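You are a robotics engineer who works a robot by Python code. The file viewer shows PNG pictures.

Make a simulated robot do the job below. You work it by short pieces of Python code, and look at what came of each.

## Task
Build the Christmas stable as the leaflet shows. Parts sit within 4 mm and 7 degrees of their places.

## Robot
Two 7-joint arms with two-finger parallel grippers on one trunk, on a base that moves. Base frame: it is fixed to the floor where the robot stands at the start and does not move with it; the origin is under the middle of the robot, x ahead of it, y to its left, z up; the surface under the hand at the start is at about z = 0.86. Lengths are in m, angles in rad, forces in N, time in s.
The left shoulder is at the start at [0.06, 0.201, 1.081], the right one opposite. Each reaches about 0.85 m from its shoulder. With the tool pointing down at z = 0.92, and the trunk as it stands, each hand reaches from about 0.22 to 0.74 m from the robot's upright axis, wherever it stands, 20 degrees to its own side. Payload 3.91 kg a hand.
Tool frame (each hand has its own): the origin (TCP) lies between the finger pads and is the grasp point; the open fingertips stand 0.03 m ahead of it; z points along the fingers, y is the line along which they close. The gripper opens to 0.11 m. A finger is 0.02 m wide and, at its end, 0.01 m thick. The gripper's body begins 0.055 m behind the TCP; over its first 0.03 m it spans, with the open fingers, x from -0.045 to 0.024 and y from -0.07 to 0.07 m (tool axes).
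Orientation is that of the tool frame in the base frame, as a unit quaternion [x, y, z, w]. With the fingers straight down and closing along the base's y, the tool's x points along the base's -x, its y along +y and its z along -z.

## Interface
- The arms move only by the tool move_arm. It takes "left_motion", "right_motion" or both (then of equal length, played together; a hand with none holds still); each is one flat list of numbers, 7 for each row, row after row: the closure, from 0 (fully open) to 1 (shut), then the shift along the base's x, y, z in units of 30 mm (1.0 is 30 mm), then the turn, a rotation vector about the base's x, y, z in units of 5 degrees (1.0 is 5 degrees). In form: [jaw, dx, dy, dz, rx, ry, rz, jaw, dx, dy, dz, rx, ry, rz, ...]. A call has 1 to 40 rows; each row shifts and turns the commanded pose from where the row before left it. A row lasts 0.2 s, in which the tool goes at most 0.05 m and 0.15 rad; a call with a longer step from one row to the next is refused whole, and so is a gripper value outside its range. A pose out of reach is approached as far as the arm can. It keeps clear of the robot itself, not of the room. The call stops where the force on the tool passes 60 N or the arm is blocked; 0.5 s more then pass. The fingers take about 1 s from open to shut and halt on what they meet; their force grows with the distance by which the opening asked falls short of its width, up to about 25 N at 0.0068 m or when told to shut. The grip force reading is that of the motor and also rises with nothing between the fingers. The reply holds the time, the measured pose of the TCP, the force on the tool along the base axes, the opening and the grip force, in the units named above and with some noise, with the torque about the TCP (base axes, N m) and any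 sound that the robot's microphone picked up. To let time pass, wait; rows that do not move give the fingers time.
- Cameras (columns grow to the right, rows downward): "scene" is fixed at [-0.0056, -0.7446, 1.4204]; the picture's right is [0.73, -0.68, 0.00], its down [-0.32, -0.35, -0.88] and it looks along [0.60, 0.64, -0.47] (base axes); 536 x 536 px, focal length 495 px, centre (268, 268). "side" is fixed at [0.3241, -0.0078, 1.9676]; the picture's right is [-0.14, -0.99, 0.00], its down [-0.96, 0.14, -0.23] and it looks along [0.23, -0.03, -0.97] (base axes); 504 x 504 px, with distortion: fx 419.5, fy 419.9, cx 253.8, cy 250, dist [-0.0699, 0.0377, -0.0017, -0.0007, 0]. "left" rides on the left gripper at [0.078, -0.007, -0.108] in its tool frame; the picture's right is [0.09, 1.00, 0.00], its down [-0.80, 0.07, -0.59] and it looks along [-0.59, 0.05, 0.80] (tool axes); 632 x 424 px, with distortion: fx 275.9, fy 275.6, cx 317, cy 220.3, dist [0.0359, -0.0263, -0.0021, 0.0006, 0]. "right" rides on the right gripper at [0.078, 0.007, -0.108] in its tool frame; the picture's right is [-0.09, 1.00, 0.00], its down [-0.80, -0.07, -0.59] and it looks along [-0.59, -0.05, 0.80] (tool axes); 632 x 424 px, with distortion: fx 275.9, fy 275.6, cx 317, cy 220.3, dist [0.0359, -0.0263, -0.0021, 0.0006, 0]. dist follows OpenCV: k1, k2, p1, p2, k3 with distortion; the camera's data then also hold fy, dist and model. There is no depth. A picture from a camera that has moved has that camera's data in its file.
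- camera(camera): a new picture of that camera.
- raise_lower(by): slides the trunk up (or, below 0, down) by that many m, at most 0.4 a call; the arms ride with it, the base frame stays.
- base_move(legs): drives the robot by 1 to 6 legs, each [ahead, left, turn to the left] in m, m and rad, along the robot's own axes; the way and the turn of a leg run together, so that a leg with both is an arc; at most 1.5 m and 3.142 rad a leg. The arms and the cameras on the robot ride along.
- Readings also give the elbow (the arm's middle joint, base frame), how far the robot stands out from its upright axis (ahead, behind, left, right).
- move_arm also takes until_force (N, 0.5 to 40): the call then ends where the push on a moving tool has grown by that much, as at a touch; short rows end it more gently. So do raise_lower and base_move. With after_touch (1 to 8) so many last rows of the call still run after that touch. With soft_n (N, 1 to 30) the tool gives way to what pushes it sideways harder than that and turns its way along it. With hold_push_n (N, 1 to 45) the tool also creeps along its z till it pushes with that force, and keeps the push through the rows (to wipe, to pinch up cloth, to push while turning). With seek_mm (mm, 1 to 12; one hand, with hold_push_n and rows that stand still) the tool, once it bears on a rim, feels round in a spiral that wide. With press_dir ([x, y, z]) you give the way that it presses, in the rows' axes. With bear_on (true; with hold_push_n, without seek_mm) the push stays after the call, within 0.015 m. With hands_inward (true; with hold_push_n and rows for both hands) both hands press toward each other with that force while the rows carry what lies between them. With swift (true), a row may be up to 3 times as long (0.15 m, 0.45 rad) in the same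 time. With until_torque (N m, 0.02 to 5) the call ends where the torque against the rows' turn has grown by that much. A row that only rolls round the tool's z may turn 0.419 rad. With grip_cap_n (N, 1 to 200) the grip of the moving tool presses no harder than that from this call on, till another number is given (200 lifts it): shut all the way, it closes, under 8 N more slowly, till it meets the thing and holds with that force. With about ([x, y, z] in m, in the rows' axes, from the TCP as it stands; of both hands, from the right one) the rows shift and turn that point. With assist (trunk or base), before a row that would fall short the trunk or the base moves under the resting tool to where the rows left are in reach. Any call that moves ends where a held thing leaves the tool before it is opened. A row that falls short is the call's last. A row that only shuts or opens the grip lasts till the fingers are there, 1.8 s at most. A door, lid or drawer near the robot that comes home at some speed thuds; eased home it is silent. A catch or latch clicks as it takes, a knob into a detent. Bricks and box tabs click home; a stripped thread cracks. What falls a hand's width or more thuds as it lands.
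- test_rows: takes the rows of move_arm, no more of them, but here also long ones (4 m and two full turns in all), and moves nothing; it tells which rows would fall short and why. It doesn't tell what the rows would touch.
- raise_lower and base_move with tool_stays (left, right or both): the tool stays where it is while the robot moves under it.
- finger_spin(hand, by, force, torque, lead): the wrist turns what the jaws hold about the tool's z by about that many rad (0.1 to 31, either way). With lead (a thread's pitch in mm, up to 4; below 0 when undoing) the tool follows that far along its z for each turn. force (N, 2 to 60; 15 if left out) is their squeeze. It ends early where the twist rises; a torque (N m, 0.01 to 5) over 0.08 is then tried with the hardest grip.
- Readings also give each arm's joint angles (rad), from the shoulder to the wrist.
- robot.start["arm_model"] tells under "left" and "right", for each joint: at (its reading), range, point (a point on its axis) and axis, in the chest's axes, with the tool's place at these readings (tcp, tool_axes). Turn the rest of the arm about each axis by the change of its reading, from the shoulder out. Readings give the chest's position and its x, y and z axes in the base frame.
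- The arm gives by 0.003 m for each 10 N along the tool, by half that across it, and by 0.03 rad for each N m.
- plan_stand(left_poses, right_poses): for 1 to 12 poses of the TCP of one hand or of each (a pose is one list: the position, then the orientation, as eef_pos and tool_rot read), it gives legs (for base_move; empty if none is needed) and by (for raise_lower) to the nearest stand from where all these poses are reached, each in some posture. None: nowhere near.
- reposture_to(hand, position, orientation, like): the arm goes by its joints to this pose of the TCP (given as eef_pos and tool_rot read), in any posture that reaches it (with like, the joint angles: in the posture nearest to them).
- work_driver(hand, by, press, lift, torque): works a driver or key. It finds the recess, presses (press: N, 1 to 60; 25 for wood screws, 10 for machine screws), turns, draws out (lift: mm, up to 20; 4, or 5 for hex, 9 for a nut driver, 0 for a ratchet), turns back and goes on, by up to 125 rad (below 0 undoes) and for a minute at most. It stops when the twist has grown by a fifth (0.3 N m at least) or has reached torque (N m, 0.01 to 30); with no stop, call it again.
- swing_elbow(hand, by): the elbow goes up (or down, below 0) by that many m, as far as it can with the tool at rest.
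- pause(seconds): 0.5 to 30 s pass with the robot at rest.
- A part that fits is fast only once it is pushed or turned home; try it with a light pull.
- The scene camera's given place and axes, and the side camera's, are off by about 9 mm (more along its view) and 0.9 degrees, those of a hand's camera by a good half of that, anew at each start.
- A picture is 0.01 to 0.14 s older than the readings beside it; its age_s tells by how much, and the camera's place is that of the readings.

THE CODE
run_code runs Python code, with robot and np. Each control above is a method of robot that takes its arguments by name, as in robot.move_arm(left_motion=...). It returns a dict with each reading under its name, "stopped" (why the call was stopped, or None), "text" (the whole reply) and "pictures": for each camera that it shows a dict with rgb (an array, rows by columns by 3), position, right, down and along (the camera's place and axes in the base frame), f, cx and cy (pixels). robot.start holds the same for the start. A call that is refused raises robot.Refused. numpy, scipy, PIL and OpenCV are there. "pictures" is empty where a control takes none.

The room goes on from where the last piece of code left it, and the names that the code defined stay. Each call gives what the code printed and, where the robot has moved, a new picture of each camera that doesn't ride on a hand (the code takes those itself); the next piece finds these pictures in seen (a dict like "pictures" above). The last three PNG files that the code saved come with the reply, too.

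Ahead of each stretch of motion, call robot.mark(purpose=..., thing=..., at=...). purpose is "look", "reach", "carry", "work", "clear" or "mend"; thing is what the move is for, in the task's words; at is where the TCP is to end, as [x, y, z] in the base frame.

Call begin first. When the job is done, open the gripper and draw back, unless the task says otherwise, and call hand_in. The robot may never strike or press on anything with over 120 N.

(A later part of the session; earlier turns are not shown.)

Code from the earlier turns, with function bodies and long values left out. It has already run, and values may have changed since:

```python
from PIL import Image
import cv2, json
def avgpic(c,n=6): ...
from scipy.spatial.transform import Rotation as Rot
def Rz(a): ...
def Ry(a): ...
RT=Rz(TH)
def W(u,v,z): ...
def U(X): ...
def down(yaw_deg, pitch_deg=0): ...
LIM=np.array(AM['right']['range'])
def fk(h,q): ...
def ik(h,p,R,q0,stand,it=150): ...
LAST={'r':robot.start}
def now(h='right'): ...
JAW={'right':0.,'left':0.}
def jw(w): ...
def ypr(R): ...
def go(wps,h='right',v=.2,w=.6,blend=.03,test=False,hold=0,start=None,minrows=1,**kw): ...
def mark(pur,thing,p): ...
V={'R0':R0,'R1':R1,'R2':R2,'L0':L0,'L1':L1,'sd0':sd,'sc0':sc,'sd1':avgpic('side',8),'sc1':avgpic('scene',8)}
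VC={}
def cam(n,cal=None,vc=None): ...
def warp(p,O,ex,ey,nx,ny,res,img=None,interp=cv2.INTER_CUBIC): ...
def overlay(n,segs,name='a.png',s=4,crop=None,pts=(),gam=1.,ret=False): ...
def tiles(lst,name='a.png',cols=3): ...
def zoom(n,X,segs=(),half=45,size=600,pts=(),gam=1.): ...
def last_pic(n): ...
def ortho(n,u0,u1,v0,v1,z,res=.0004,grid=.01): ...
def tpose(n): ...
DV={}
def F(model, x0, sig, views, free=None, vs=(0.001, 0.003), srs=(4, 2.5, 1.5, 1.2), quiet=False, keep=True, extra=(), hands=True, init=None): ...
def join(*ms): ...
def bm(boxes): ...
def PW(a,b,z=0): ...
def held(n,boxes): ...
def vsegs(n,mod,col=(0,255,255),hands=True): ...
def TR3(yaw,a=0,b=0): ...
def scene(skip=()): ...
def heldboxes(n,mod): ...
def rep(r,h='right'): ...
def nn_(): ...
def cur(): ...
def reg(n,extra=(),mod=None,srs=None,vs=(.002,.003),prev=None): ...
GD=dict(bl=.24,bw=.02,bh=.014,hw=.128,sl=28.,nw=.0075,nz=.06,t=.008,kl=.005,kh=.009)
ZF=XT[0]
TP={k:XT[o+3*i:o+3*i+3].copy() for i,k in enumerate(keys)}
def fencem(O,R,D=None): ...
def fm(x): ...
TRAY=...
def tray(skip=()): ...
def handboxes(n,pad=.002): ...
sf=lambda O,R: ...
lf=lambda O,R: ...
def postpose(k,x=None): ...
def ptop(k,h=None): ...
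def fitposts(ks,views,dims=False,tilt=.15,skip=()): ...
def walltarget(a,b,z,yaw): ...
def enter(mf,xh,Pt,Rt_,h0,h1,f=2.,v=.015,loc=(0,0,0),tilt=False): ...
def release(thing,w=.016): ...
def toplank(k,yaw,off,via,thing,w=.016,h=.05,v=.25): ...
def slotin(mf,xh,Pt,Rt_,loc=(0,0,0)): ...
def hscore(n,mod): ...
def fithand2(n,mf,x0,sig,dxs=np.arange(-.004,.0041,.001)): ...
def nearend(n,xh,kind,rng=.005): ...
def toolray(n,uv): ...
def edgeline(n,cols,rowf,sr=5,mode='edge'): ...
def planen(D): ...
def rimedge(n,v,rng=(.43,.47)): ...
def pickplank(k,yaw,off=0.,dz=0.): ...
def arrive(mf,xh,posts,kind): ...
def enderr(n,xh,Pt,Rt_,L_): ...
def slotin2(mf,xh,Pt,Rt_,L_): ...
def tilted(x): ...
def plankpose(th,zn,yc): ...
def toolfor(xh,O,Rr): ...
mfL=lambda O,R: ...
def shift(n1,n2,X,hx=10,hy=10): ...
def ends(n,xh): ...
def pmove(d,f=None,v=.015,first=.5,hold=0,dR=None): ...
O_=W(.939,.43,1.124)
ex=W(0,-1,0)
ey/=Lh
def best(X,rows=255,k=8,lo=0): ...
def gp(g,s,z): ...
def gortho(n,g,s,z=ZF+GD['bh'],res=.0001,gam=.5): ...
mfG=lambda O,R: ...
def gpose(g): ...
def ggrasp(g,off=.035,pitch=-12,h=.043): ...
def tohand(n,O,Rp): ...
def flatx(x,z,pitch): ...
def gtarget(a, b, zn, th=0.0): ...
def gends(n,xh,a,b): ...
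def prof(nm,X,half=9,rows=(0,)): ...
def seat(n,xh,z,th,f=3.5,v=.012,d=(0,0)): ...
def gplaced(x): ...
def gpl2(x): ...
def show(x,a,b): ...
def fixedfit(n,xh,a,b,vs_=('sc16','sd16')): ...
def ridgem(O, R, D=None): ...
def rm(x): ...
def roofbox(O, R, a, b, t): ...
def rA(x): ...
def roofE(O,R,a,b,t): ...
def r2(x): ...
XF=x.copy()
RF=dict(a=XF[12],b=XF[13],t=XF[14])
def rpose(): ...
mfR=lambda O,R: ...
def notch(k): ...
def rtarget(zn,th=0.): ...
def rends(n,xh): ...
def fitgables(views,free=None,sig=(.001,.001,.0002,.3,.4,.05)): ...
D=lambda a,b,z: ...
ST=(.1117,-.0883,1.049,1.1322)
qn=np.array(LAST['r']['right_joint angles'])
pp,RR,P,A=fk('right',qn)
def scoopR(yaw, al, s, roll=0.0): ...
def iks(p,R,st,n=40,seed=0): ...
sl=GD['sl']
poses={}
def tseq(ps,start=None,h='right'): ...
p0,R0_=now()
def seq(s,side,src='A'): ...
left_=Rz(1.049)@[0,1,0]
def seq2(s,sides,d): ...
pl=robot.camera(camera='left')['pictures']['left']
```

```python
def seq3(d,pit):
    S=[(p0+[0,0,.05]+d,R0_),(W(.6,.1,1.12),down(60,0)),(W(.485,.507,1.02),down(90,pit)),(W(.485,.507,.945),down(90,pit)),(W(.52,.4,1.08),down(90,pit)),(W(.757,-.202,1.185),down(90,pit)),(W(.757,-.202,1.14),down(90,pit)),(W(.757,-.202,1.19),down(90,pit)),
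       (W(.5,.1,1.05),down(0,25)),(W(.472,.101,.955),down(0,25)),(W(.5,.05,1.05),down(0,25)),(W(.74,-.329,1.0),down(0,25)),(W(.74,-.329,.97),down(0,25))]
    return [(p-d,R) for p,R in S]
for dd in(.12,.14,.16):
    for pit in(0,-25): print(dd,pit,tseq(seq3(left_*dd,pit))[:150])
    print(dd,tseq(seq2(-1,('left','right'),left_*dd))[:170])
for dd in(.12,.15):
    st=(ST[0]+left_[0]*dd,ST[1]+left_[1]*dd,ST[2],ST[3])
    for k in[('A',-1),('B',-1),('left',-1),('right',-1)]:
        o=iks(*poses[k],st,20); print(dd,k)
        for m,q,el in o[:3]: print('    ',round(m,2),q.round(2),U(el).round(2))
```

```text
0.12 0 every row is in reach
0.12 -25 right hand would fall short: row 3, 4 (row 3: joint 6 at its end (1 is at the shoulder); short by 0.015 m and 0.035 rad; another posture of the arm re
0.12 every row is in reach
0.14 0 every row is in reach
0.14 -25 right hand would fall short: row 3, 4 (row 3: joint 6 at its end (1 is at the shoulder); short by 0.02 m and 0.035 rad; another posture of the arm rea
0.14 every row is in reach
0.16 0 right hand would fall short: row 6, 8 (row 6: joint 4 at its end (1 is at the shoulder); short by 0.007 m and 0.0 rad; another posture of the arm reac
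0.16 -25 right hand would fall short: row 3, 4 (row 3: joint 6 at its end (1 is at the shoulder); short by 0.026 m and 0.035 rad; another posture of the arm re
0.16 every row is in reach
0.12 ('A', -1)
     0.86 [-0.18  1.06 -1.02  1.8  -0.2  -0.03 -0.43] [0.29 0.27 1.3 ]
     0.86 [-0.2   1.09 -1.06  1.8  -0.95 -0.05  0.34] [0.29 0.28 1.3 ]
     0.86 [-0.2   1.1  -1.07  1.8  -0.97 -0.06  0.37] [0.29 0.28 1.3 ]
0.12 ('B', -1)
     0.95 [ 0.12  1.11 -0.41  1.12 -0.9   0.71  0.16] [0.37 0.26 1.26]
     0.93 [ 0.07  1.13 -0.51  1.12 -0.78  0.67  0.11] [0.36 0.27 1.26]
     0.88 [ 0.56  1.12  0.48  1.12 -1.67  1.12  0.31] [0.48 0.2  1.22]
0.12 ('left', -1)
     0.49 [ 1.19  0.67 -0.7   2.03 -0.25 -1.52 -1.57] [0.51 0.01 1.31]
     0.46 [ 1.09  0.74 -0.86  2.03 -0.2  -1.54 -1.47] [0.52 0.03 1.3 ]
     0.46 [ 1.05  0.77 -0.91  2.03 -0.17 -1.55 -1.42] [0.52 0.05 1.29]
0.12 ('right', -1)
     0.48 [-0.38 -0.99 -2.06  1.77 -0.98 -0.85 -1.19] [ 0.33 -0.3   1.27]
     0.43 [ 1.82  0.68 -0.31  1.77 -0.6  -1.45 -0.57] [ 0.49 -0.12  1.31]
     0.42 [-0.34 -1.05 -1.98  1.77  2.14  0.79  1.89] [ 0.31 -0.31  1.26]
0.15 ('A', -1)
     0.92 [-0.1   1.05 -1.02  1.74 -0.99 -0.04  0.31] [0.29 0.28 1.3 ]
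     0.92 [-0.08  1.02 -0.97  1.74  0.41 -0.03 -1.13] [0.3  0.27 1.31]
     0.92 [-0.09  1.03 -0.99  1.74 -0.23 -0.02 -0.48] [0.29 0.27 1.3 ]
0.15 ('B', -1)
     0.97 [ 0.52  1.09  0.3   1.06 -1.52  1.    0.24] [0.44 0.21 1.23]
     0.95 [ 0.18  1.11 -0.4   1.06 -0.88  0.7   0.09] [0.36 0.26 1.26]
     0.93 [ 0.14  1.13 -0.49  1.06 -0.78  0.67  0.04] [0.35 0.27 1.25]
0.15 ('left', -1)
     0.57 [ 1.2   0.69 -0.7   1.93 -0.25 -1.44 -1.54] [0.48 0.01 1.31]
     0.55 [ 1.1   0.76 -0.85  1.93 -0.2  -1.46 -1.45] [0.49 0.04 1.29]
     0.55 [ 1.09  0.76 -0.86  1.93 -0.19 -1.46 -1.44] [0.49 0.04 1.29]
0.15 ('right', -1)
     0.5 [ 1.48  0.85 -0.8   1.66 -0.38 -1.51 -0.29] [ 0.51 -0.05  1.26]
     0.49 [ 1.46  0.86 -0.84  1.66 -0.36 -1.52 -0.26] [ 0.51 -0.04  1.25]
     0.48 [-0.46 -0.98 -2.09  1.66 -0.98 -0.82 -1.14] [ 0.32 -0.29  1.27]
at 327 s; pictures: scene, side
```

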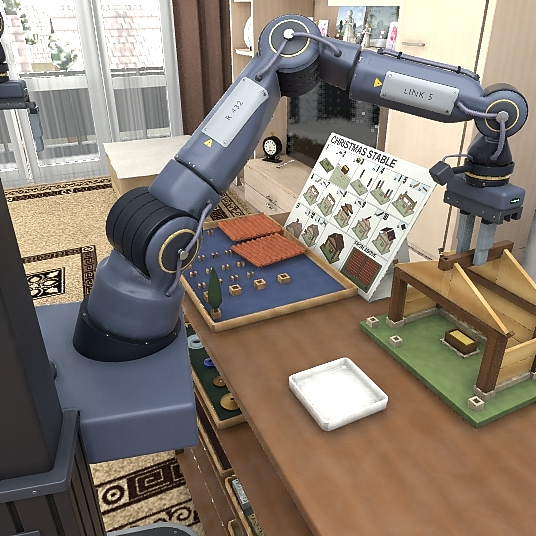

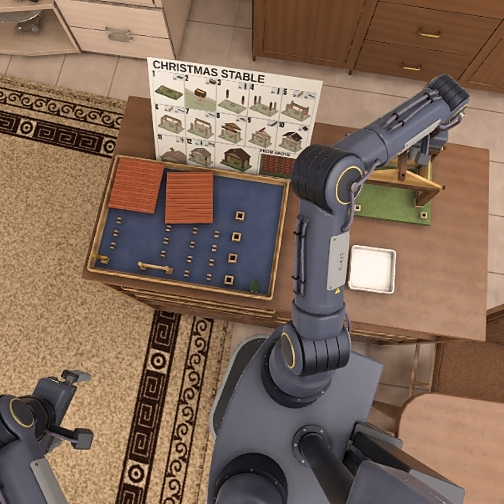

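```python
p0,R0_=now(); mark('clear','ridge beam',p0+[0,0,.045])
r=go([(p0+[0,0,.045],R0_,None)],v=.12)
mark('reach','first roof plate',W(.607,.319,.895))
r=robot.base_move(legs=[[0,.125,0]]); rep(r,'right'); print(r['text'][-420:])
n=nn_(); last_pic(n); V[n].pop('held',None); reg(n,mod=scene())
overlay(n,vsegs(n,scene()),'a.png',s=1.5,crop=(0,0,632,270),gam=.7)
```

```text
t 328.4 uvz [ 0.8153 -0.1993  1.1346] ypr [ 1.1  0.3 -0.6] F [-0.3  0.  -0.3] T [-0.01 -0.01 -0.01] w 0.0259 g 0.0 q [ 0.94  0.47 -1.25  1.19  0.62  1.45 -0.73]  
t 330.0 uvz [ 0.6916 -0.1772  1.1355] ypr [ 1.1  0.5 -0.5] F [ 0.3  0.5 -0.9] T [-0.01 -0.01  0.04] w 0.0259 g 0.0 q [ 0.93  0.46 -1.26  1.2   0.61  1.44 -0.73]  
ht_gripper_width: 0.0259
right_grip_force: 0.0
right_joint angles: [0.929, 0.457, -1.264, 1.204, 0.607, 1.443, -0.726]
right_elbow: [0.4404, -0.1071, 1.3758]
trunk travel left (down, up): [-0.577, 0.013]
robot x, y, heading: [0.0005, -0.022, 1.045]
stands out: [0.488, 0.288, 0.309, 0.748]
chest position: [0.0044, -0.0316, 1.1331]
chest axes: [[0.4995, 0.8663, 0.0021], [-0.8663, 0.4995, 0.0035], [0.002, -0.0036, 1.0]]
 reg R107 score [0.59, 0.59, 0.59, 0.59] [-0.8  1.1 -0.5] [-0.39 -0.2  -0.18]
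at 330 s; pictures: scene, side, a.png
```

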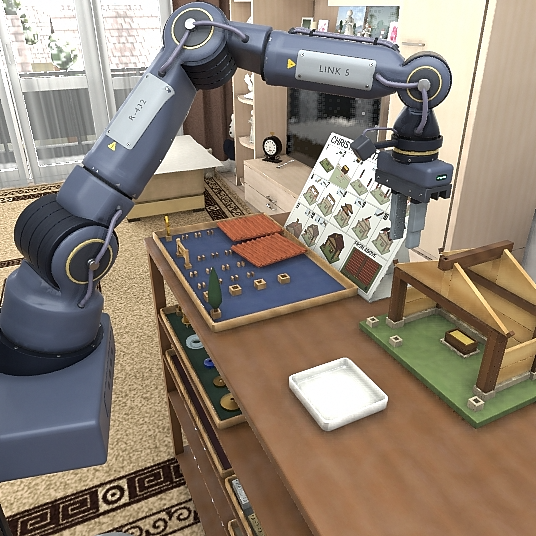

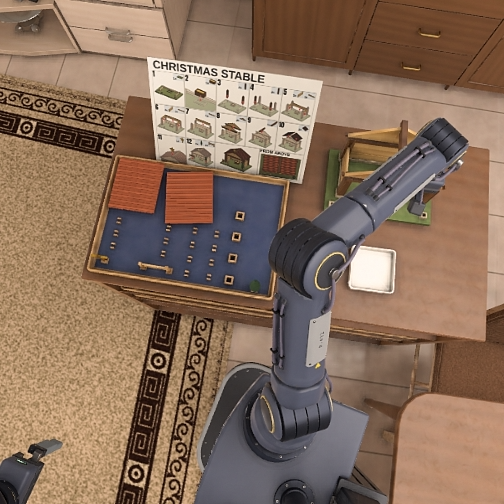

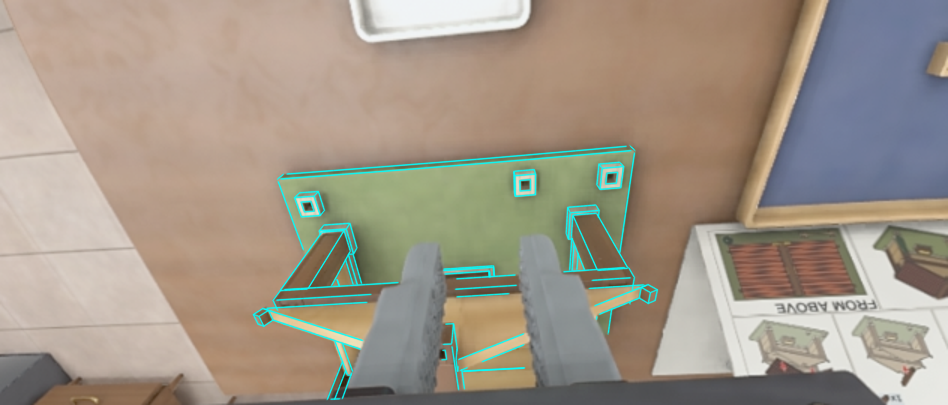

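```python
V['sc20']=avgpic('scene',24); DV['sc20']=DV['sc18'].copy(); VC['sc20']=VC['sc18'].copy()
a=warp(cam('R2'),O_+.112*ey+.322*ex,ex,ey,600,640,.00015)
b=warp(cam('R101'),O_+.112*ey+.322*ex,ex,ey,600,640,.00015)
c=warp(cam('R106'),O_+.2*ey+.28*ex,ex,ey,600,640,.00022)
tiles([(255*(i/255.)**.55).astype(np.uint8) for i in(a,b,c)],cols=3)
Image.fromarray(zoom('sc20',W(.70,.38,.875),half=(52,32),size=1250,gam=.55)).save('b.png')
```

```text
at 330 s; pictures: a.png, b.png
```

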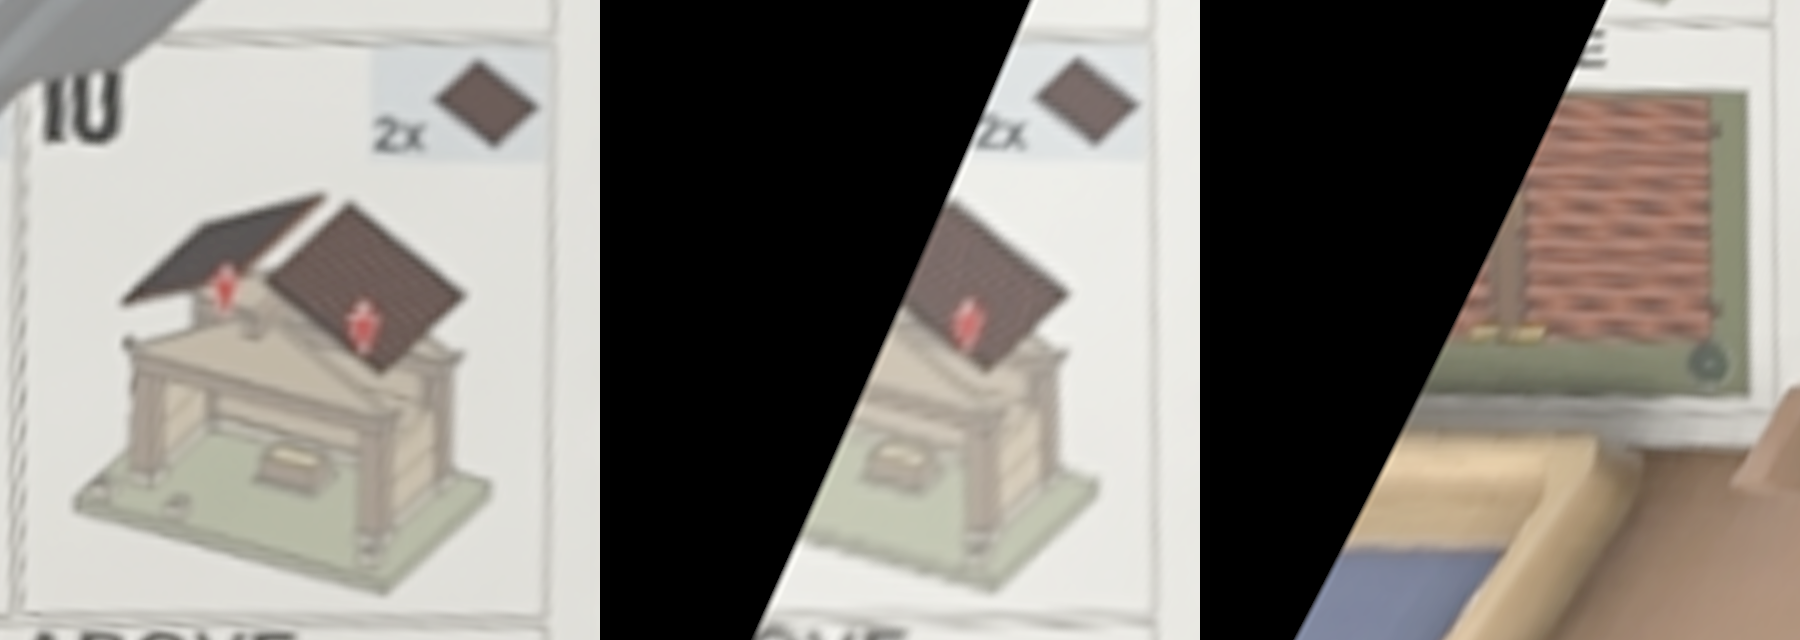

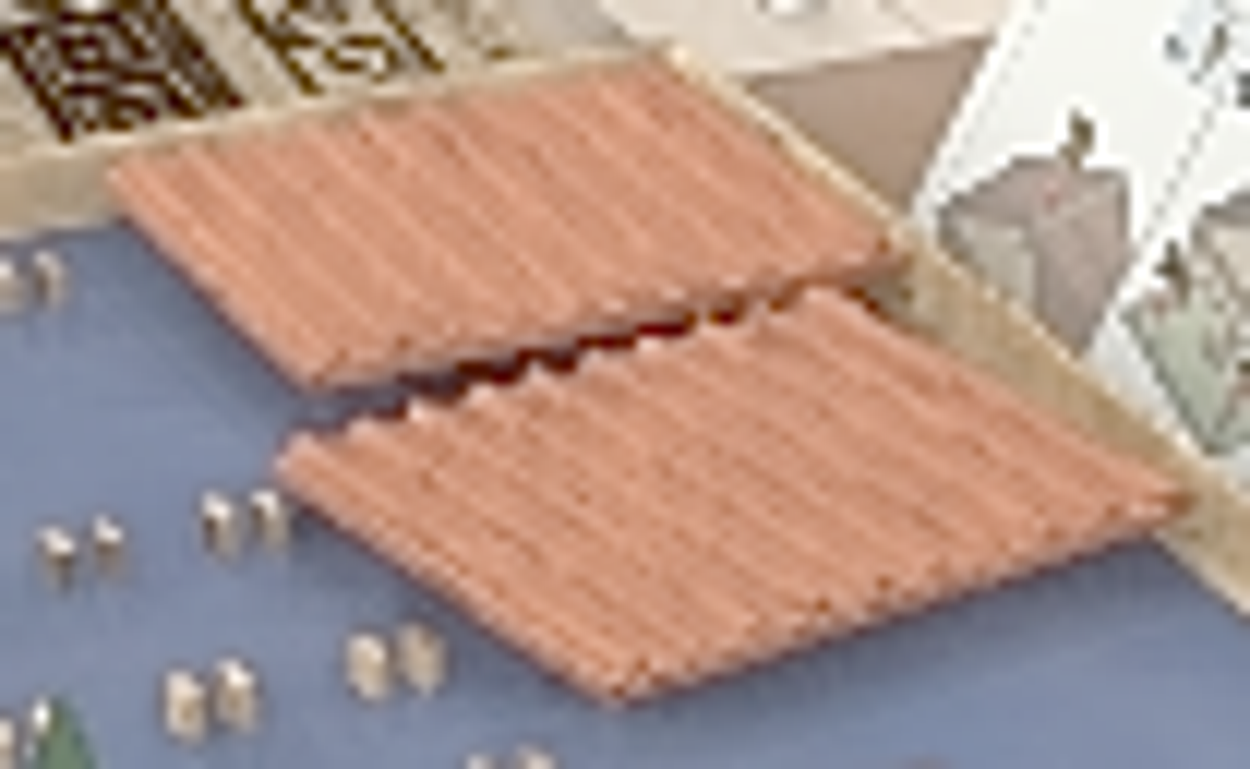

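```python
ZU=ZF+.0102
def rfpose(k): x=TP[k]; return W(x[0],x[1],x[2]),TR3(x[3],x[4],x[5])
TP['A']=np.r_[XF[0],XF[1],ZU,XF[3],0,0]; TP['B']=np.r_[XF[6],XF[7],ZU,XF[9],0,0]
def mfF(O,R): return roofE(O,R,RF['a'],RF['b'],RF['t'])
TRAY['A']=mfF(*rfpose('A')); TRAY['B']=mfF(*rfpose('B'))
AL=52.; WS=.028
def scoop(k,ob,under,hz,al=AL,w=WS):
    # lower pad's front edge `under` beneath the near edge, finger's lowest corner hz above the floor
    O,Rr=rfpose(k); R=scoopR(TP[k][3],al,-1); tip=O+Rr@[-RF['a']/2+under,ob,0]; tip[2]=ZF+hz+.0095*np.cos(np.radians(al))
    return tip-R@[0,w/2,.03],R
pg,Rg_=scoop('A',.012,.0005,.0007); print(U(pg),U(Rg_[:,1]))
pre=pg-Rg_[:,2]*.03
wps=[(W(.60,.08,1.10),scoopR(-35,70,-1),jw(WS)),(pre-Rg_[:,2]*.03+[0,0,.05],Rg_,None),(pre,Rg_,None)]
go(wps,v=.22,w=.7,test=True)
r=go(wps,v=.22,w=.7,hold=2,blend=.03)
n=nn_(); last_pic(n); reg(n,mod=tray())
overlay(n,vsegs(n,tray()),'a.png',s=2.2,crop=(0,0,632,270),gam=.7)
```

```text
[0.6137 0.3176 0.9025] [-0.7773 -0.1294 -0.6157]
18 every row is in reach
t 334.9 uvz [0.5972 0.3157 0.9253] ypr [ 99.5   0.3 -37.8] F [ 0.3 -0.4  0.1] T [0.03 0.02 0.01] w 0.0282 g 0.0 q [-0.25  1.   -1.06  1.83  0.14  0.02 -0.8 ]  
 reg R108 score [0.6, 0.6, 0.6, 0.44] [-2.4  1.7 -0.5] [-0.08 -0.62 -0.19]
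at 335 s; pictures: scene, side, a.png
```

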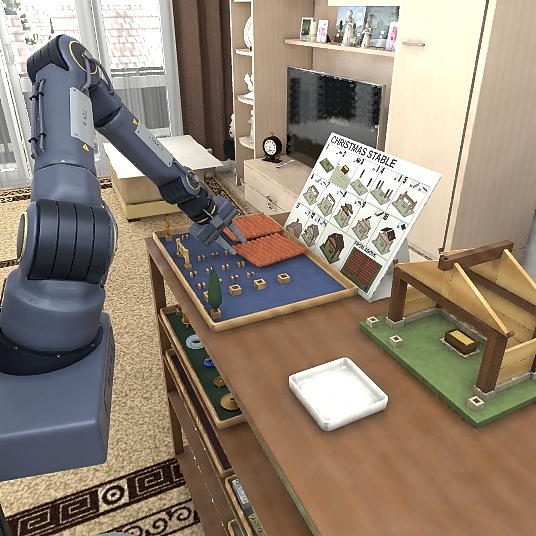

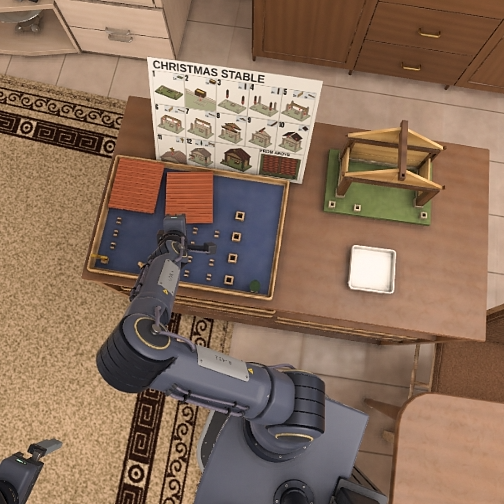

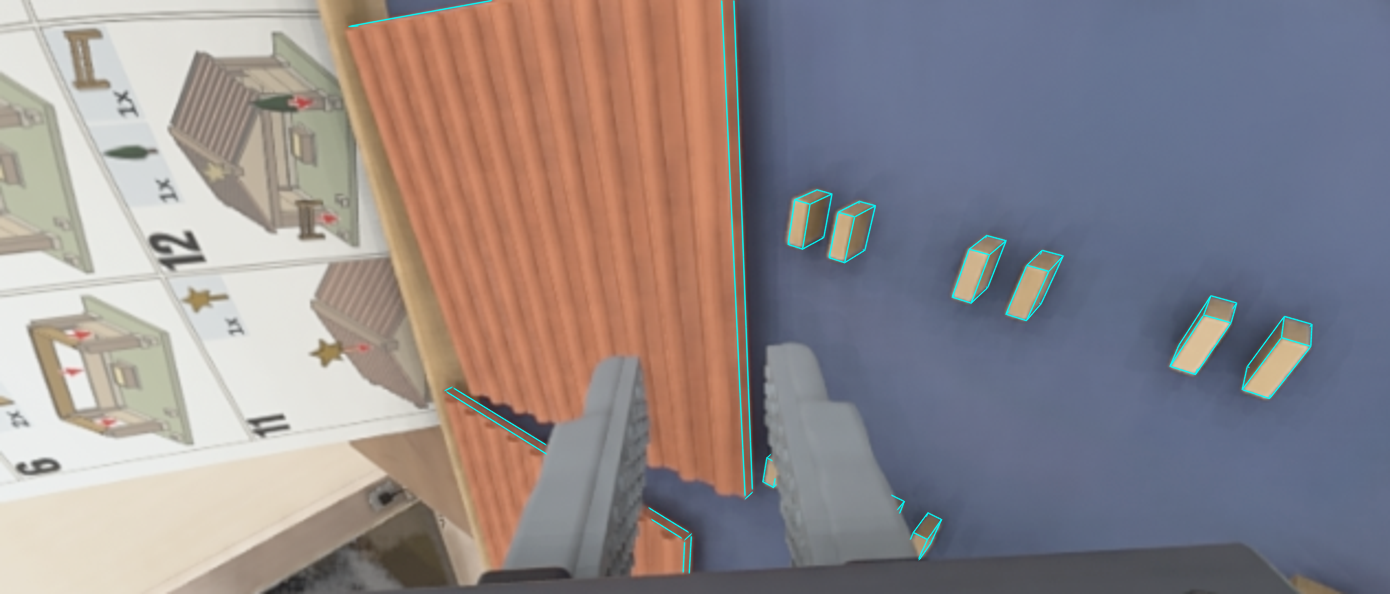

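```python
p,R=tpose(n); w=V[n]['jaw_w']
# rectify the camera-side face of the lower finger: plane x=+0.0115 (tool), axes y (right) and -z (down)
ims=[]
for xx in(.0115,):
    im=warp(cam(n),p+R@[xx,w/2-.006,.038],R[:,1],-R[:,2],500,800,.00005); im=(255*(im/255.)**.7).astype(np.uint8)
    for a in range(0,500,40):
        for b in range(0,800,40): cv2.circle(im,(a,b),1,(0,255,255),-1)
    cv2.line(im,(120,0),(120,800),(255,255,0),1); cv2.line(im,(0,160),(500,160),(255,255,0),1); ims.append(im)
ims.append(zoom(n,p+R@[0,w/2,.02],vsegs(n,bm(handboxes(n,0)[2:4]),hands=False),half=(40,40),size=800,gam=.7))
tiles(ims,cols=2)
x=F(lambda x:mfF(W(x[0],x[1],x[2]),TR3(x[3])),TP['A'][:4],[.001,.001,.0005,.3],[n],free=[],extra=tray(skip=['A'])[2],srs=(2,1.2)); print(TP['A'])
```

```text
fit [0.6959 0.3191 0.8738 9.5205] 
 +- [0.0002 0.0001 0.0003 0.055 ]
 n 95 med 0.18 inl 0.96
[0.6962 0.3192 0.8739 9.4528 0.     0.    ]
at 335 s; pictures: a.png
```

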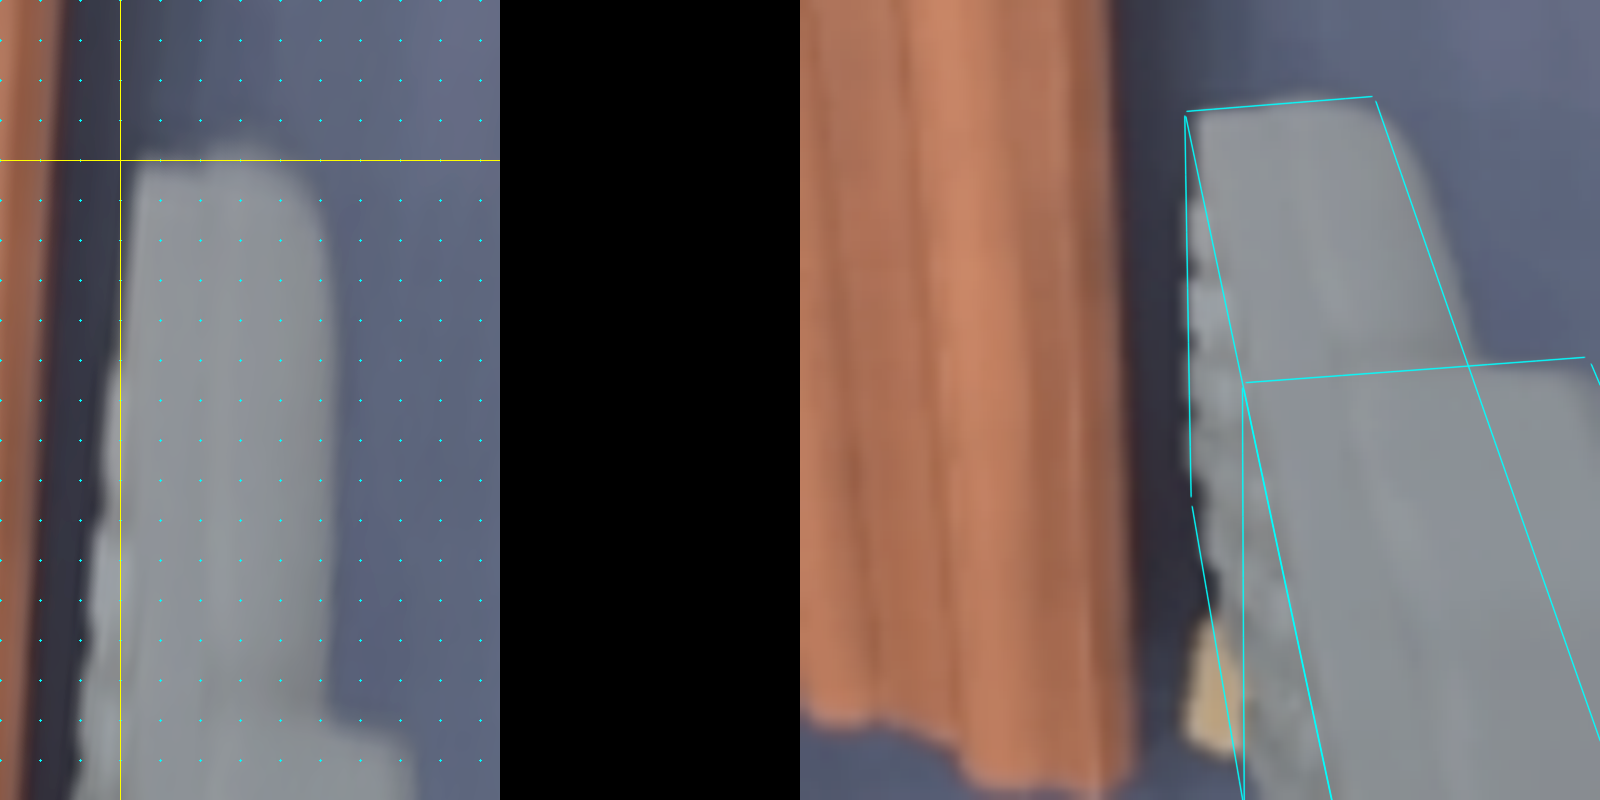

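```python
TP['A'][:2]=[.696,.3191]; TP['A'][3]=9.5; TRAY['A']=mfF(*rfpose('A'))
pg,Rg_=scoop('A',.012,.0005,.0007)
def tipinfo(n,k):
    p,R=tpose(n); w=V[n]['jaw_w']; O,Rr=rfpose(k); tip=p+R@[0,w/2,.03]; cor=p+R@[0,w/2+.0095,.03]; E=O+Rr@[-RF['a']/2,0,0]
    e=R.T@(E-p); print(' tip under %.1f along edge %.1f, corner over floor %.1f; edge: from pad %.1f, purchase %.1f; tilt %.1f'%((Rr.T@(tip-E))[0]*1e3,(Rr.T@(tip-E))[1]*1e3,(cor[2]-ZF)*1e3,(w/2-e[1])*1e3,(.03-e[2])*1e3,np.degrees(np.arcsin(-R[2,2]))), 'roll %.1f'%np.degrees(np.arcsin(R[2,0])))
tipinfo(n,'A')
r=go([(pg-Rg_[:,2]*.015,Rg_,None),(pg+Rg_[:,2]*.002,Rg_,None)],v=.016,start=tpose(n),blend=.004,until_force=1.5)
n=nn_(); last_pic(n); reg(n,mod=tray()); tipinfo(n,'A')
overlay(n,vsegs(n,tray()),'a.png',s=3,crop=(150,0,500,270),gam=.7)
```

```text
tip under -17.8 along edge 15.1, corner over floor 22.9; edge: from pad 2.4, purchase -25.7; tilt 51.6 roll -0.1
t 337.8 uvz [0.6135 0.3176 0.9031] ypr [ 99.5  -0.1 -37.5] F [-0.4 -0.   0.5] T [0.02 0.01 0.03] w 0.0282 g 0.1 q [-0.16  1.03 -1.01  1.77  0.13  0.   -0.8 ] STOP stopped in row 12 (right hand): the force on the tool changed by as much as 
 reg R109 score [0.65, 0.65, 0.44, 0.43] [-2.4  0.9  0.3] [-0.29 -0.75 -0.2 ]
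 tip under -1.7 along edge 13.2, corner over floor 1.5; edge: from pad 3.0, purchase 1.0; tilt 51.8 roll 0.5
at 338 s; pictures: scene, side, a.png
```

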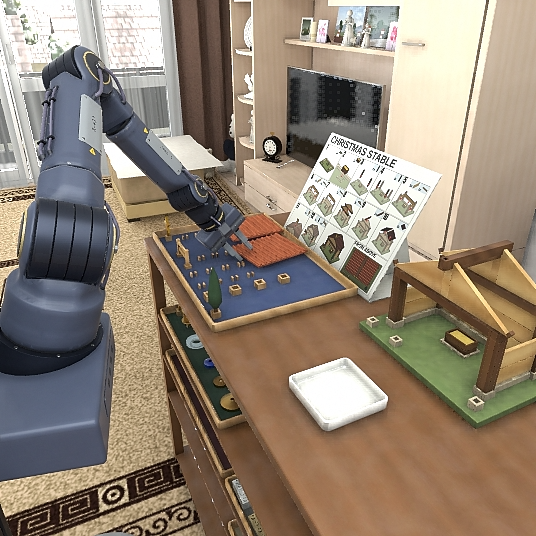

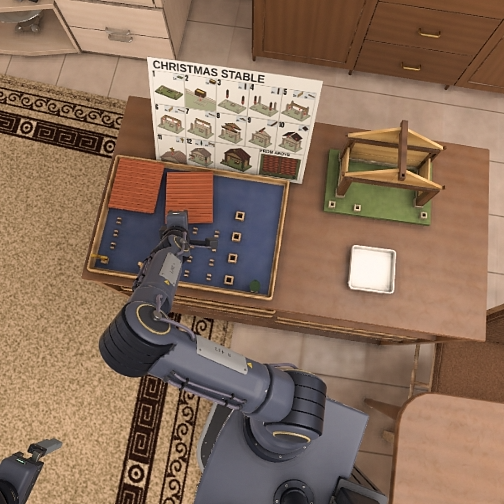

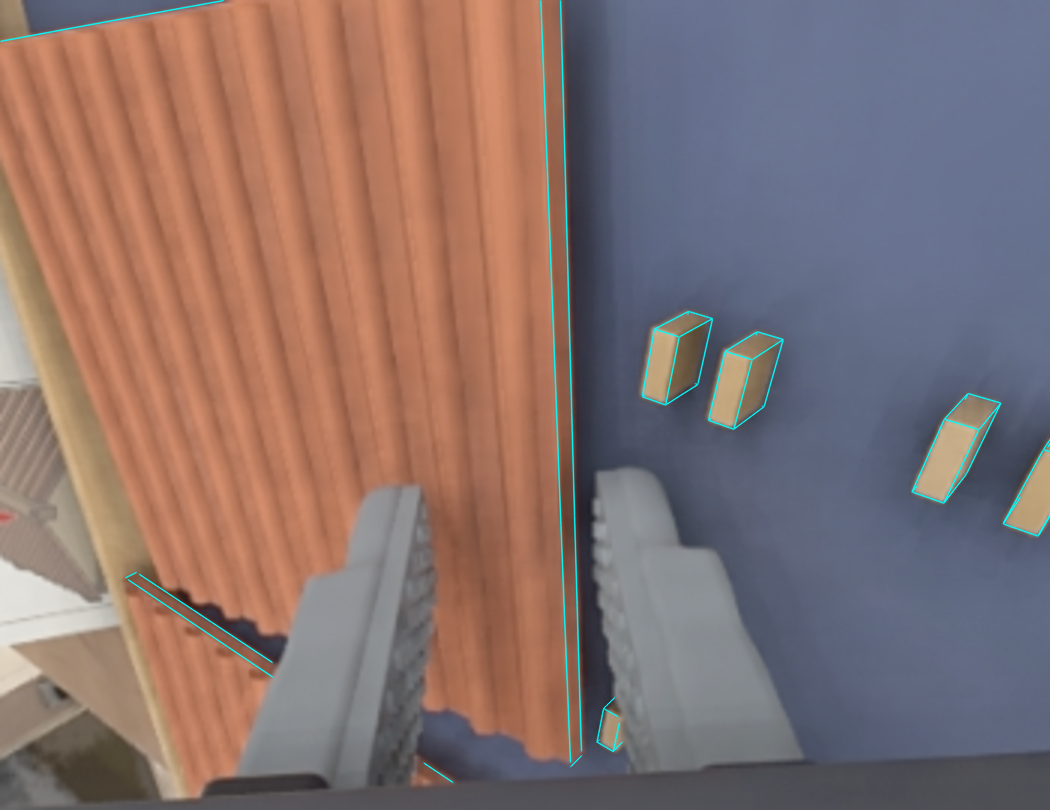

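```python
p0,R0_=tpose(cur())
def scoop2(k,R,ob,under,hz,w):
    O,Rr=rfpose(k); tip=O+Rr@[-RF['a']/2+under,ob,0]; tip[2]=ZF+hz+.0095*(-R[2,1]); return tip-R@[0,w/2,.03]
w2=.017; ob=.013
a=scoop2('A',R0_,ob,-.002,.0048,w2); b=scoop2('A',R0_,ob,-.0015,.0014,w2); c=scoop2('A',R0_,ob,.0027,.0014,w2)
print(U(a-p0)*1e3,U(b-a)*1e3,U(c-b)*1e3)
def rowsto(p0,seq):
    rows=[]
    for p,j,k in seq:
        for i in range(k): rows+=[j,*((p-p0)/k/.03),0,0,0]
        p0=p
    return [float(x) for x in rows]
j0=JAW['right']; j2=jw(w2)
r=robot.move_arm(right_motion=rowsto(p0,[(a,j0,1),(a,j2,3),(b,j2,2),(c,j2,3)])); JAW['right']=j2; rep(r,'right')
n=nn_(); last_pic(n); reg(n,mod=tray(skip=['A']))
x=F(lambda x:mfF(W(x[0],x[1],x[2]),TR3(x[3])),TP['A'][:4],[.001,.001,.0005,.3],[n],free=[],extra=tray(skip=['A'])[2],srs=(2,1.2)); tipinfo(n,'A')
overlay(n,vsegs(n,tray()),'a.png',s=3,crop=(200,60,450,270),gam=.7)
```

```text
[-4.6077 -0.9552 -0.208 ] [ 0.4931  0.0825 -3.4   ] [4.1424 0.6932 0.    ]
t 340.5 uvz [0.6138 0.3173 0.9016] ypr [ 99.6   0.  -37.7] F [-0.8 -1.   1.4] T [ 0.02 -0.02  0.01] w 0.0173 g 0.5 q [-0.16  1.04 -1.01  1.77  0.13 -0.   -0.8 ]  
 reg R110 score [0.74, 0.74, 0.41, 0.35] [-2.9  1.1 -1.7] [ 0.09 -0.21  0.05]
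fit [0.6961 0.3191 0.8741 9.5591] 
 +- [0.0004 0.0008 0.0005 0.0751]
 n 56 med 0.25 inl 0.84
 tip under 2.3 along edge 13.4, corner over floor 1.3; edge: from pad 0.1, purchase 3.8; tilt 52.1 roll -0.1
at 340 s; pictures: scene, side, a.png
```

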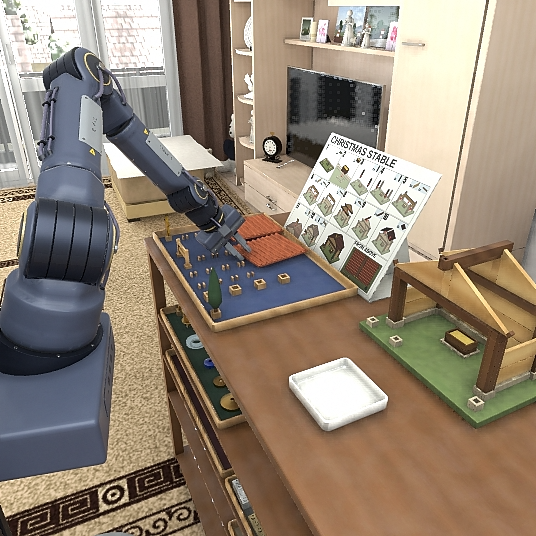

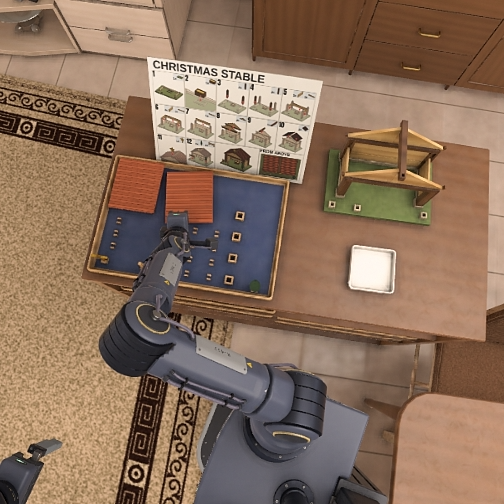

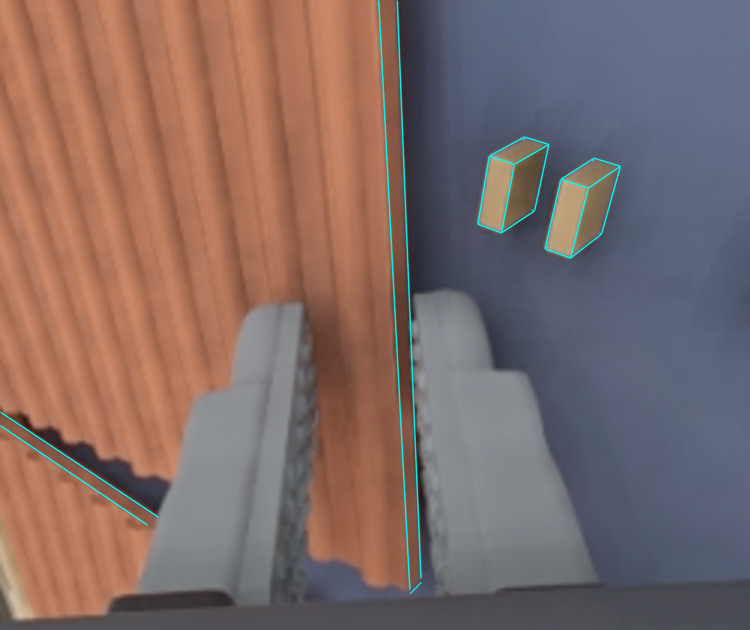

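```python
mark('work','first roof plate',now()[0]+W(.045,.008,.10))
r=robot.move_arm(right_motion=[1.,0,0,0,0,0,0],grip_cap_n=5); JAW['right']=1.; rep(r,'right')
def edgefit(n,k,x0=None,quiet=False,sig=(.002,.001,.002,.5,.3,2),views=None):
    x0=TP[k] if x0 is None else x0
    return F(lambda x:mfF(*rfp(x)),x0,sig,views or [n],free=[],extra=tray(skip=[k])[2],srs=(3,2,1.2),quiet=quiet)
def rfp(x): return W(x[0],x[1],x[2]),TR3(x[3])@Ry(np.radians(x[5]))@Rot.from_rotvec([np.radians(x[4]),0,0]).as_matrix()
n=nn_(); last_pic(n); reg(n,mod=tray(skip=['A']))
x=edgefit(n,'A',TP['A']+[.001,0,.001,0,0,.7]); XA=x
def edgeinfo(n,x):
    p,R=tpose(n); w=V[n]['jaw_w']; O,Rr=rfp(x); E=O+Rr@[-RF['a']/2,0,0]; e=R.T@(E-p)
    print(' edge: from pad %.1f purchase %.1f along %.1f; rel. angle %.1f'%((w/2-e[1])*1e3,(.03-e[2])*1e3,e[0]*1e3,np.degrees(np.arcsin(-Rr[:,0]@R[:,1]))))
edgeinfo(n,x)
overlay(n,vsegs(n,join(tray(skip=['A']),mfF(*rfp(x)))),'a.png',s=3,crop=(100,0,450,270),gam=.7)
```

```text
t 341.2 uvz [0.6139 0.3173 0.9016] ypr [ 99.5   0.  -37.8] F [-0.6  0.2  2.6] T [-0.01 -0.08 -0.04] w 0.0165 g 4.5 q [-0.16  1.04 -1.01  1.77  0.13 -0.   -0.8 ]  
 reg R111 score [0.75, 0.75, 0.42, 0.35] [-2.9  1.1 -1.8] [ 0.08 -0.22  0.05]
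fit [ 0.6955  0.3201  0.8745  9.3925 -0.1229  3.3908] 
 +- [0.0012 0.0002 0.0014 0.0889 0.1452 0.7947]
 n 80 med 0.2 inl 0.89
 edge: from pad 2.5 purchase 8.0 along 12.2; rel. angle 48.6
at 341 s; pictures: scene, side, a.png
```

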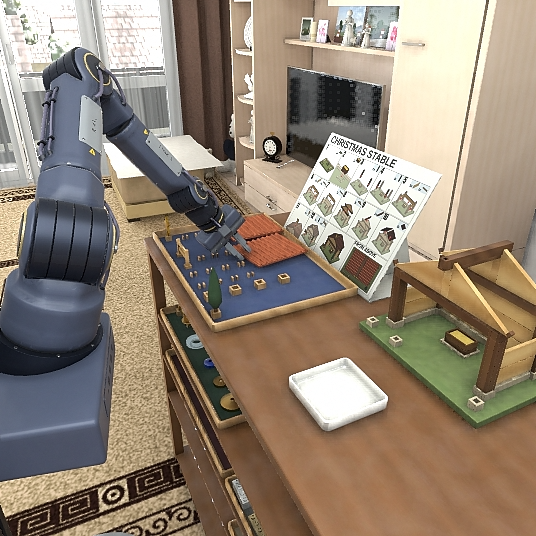

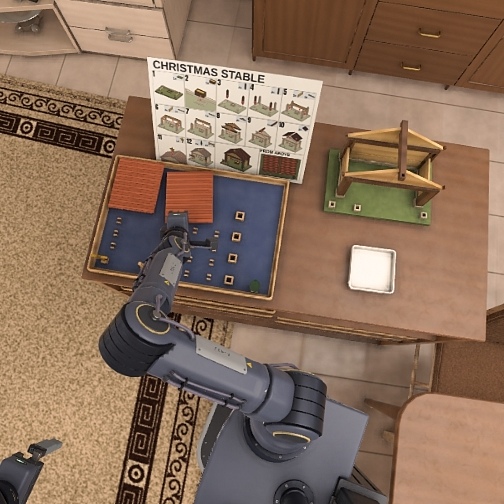

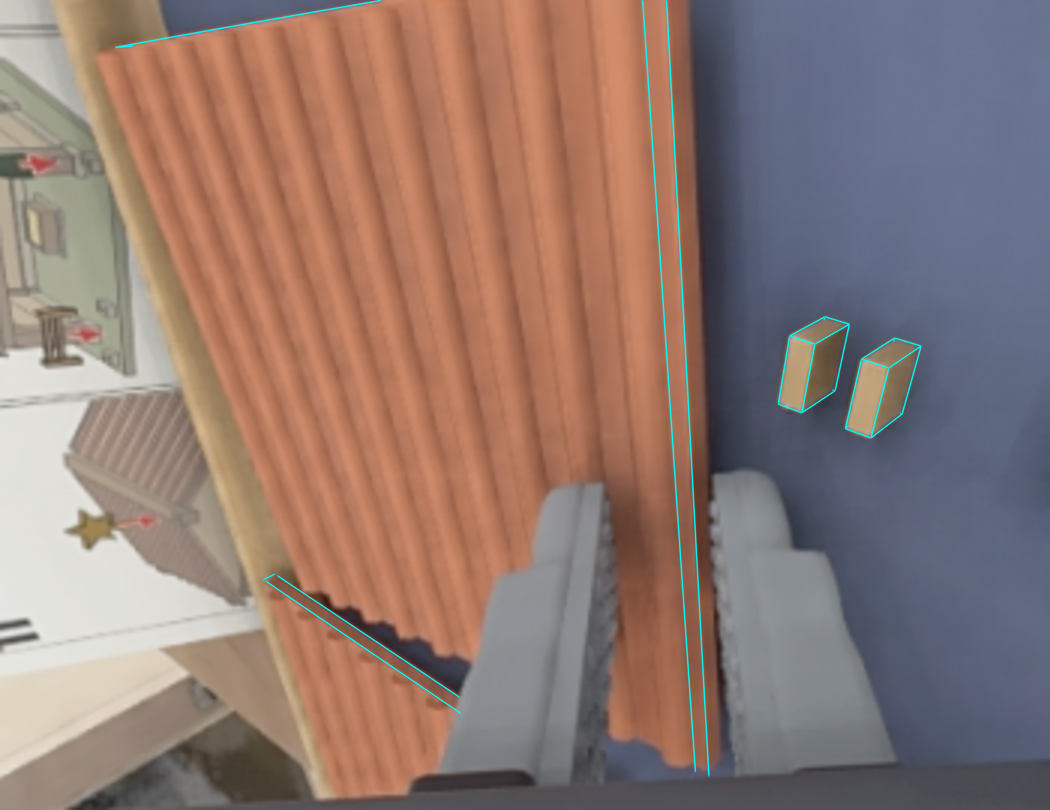

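```python
def arc(th,p=.0038,te=.0068):
    # shift of the TCP (along the plate, up) for the plate tipped by th degrees; far side kept off the rim
    def corner(th):
        t=np.radians(th); h=.0102; a1=RF['a']/2+.05; a2=RF['a']/2-.05; t1=np.arctan2(h,a2)
        if t<=t1: c=np.array([-a1*np.cos(t)+h*np.sin(t),a1*np.sin(t)+h*np.cos(t)]); top=a2*np.cos(t)+(h+RF['t'])*np.sin(t)
        else: f=np.hypot(a2,h); c=np.array([f-RF['a']*np.cos(t),RF['a']*np.sin(t)]); top=f+RF['t']*np.sin(t)
        c[0]-=(top-a2)+.001*min(1,th/10)
        ph=np.radians(AL-th); s=(p+te*np.sin(ph))/np.cos(ph); w=s*np.sin(ph)+te*np.cos(ph); al=np.radians(AL)
        return c+w/2*np.array([np.sin(al),np.cos(al)])
    return corner(th)-corner(0)
for th in(5,10,20,30,40,49): print(th,(arc(th)*1e3).round(1))
PA0,RA0=now(); aA=TR3(TP['A'][3])[:,0]
ap=lambda th,P0=None,a=None: (PA0 if P0 is None else P0)+(aA if a is None else a)*arc(th)[0]+[0,0,arc(th)[1]]
r=go([(ap(t),RA0,None) for t in(3,6,9)],v=.02,blend=.003,start=(PA0,RA0))
def tipped(k,th,d=(0,0,0)):
    O,Rr=rfpose(k); t=np.radians(th); h=.0102; a2=RF['a']/2-.05; t1=np.arctan2(h,a2); R2=Rr@Ry(t)
    if t<=t1: O2=O+Rr@[.05,0,-h]+R2@[-.05,0,h]
    else: O2=O+Rr@[.05+np.hypot(a2,h),0,-h]+R2@[-RF['a']/2,0,0]
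    u_=U(O2+Rr@np.array(d)); return np.r_[u_,TP[k][3],0,th]
n=nn_(); last_pic(n); held(n,heldboxes(n,mfF(*rfp(tipped('A',9,(-.002,0,0)))))); reg(n,mod=tray(skip=['A'])); V[n].pop('held')
x=edgefit(n,'A',tipped('A',9,(-.002,0,0)),sig=(.002,.001,.001,.5,.3,.7)); edgeinfo(n,x)
overlay(n,vsegs(n,join(tray(skip=['A']),mfF(*rfp(x)))),'a.png',s=3,crop=(100,0,450,270),gam=.7)
```

```text
5 [-1.  10.3]
10 [-0.8 20.5]
20 [ 4.4 40.3]
30 [14.2 62.3]
40 [28.1 83.2]
49 [43.7 99.7]
t 342.4 uvz [0.6128 0.3173 0.9057] ypr [ 99.5   0.3 -37.4] F [-1.6 -0.7 -1.1] T [0.01 0.   0.01] w 0.0071 g 0.0 q [-0.16  1.02 -1.01  1.77  0.12  0.   -0.8 ] STOP stopped in row 4 (right hand): the held thing left the tool; the commanded  
 reg R112 score [0.67, 0.6, 0.39, 0.35] [-2.2  1.3 -1.1] [ 0.25 -0.19  0.04]
fit [ 0.6965  0.3195  0.8816  9.5462 -0.0336  9.2263] 
 +- [0.001  0.0003 0.0009 0.2275 0.2685 0.5875]
 n 31 med 0.66 inl 0.42
 edge: from pad 5.8 purchase 14.5 along 13.1; rel. angle 42.9
at 343 s; pictures: scene, side, a.png
```

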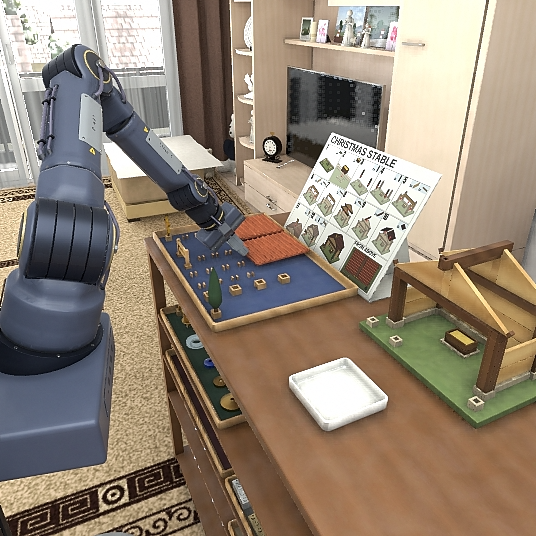

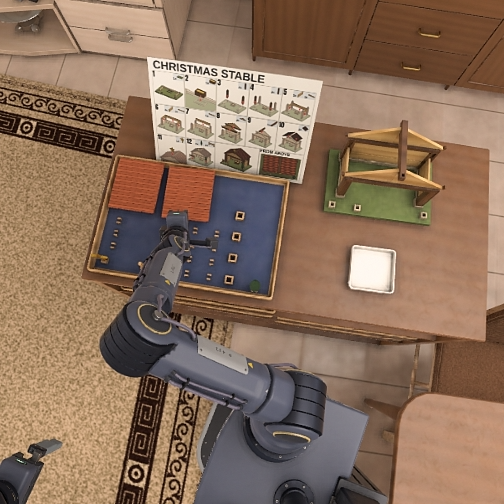

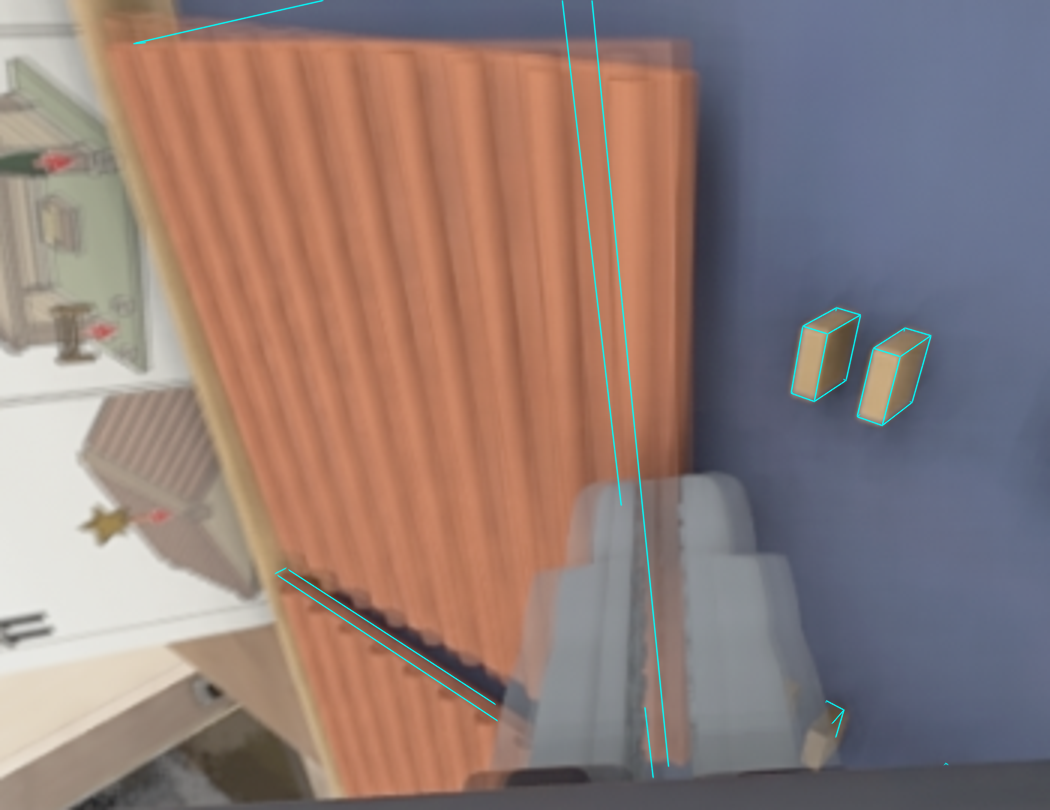

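```python
r=robot.camera(camera='right'); LAST['r']=r; rep(r,'right')
n=nn_(); last_pic(n); reg(n,mod=tray(skip=['A']))
V['sc21']=avgpic('scene',10); DV['sc21']=DV['sc18'].copy(); VC['sc21']=VC['sc18'].copy()
V['sd21']=avgpic('side',10); DV['sd21']=DV['sd15'].copy(); VC['sd21']=VC['sd15'].copy()
tiles([ortho(n,.60,.80,.22,.44,ZU+.004,res=.0004),ortho('sd21',.60,.80,.22,.44,ZU+.004,res=.0004),ortho('R110',.60,.80,.22,.44,ZU+.004,res=.0004)],cols=3)
overlay(n,[],'b.png',s=3,crop=(100,0,450,270),gam=.7)
```

```text
Traceback (most recent call last):
  File "code152", line 1, in <module>
    r=robot.camera(camera='right'); LAST['r']=r; rep(r,'right')
                                                 ~~~^^^^^^^^^^^
  File "code36", line 6, in rep
    print('t',r['time'],'uvz',U(p),'ypr',ypr(R).round(1),'F',U(r[h+'_wrist_force']).round(1),'T',U(r[h+'_wrist_torque']).round(2),'w',r[h+'_gripper_width'],'g',r[h+'_grip_force'],'q',np.round(r[h+'_joint angles'],2),'STOP '+r['stopped'][:75] if r['stopped'] else '',' | '.join(extra))
              ~^^^^^^^^
KeyError: 'time'
at 343 s; pictures: none, as the robot has not moved
```

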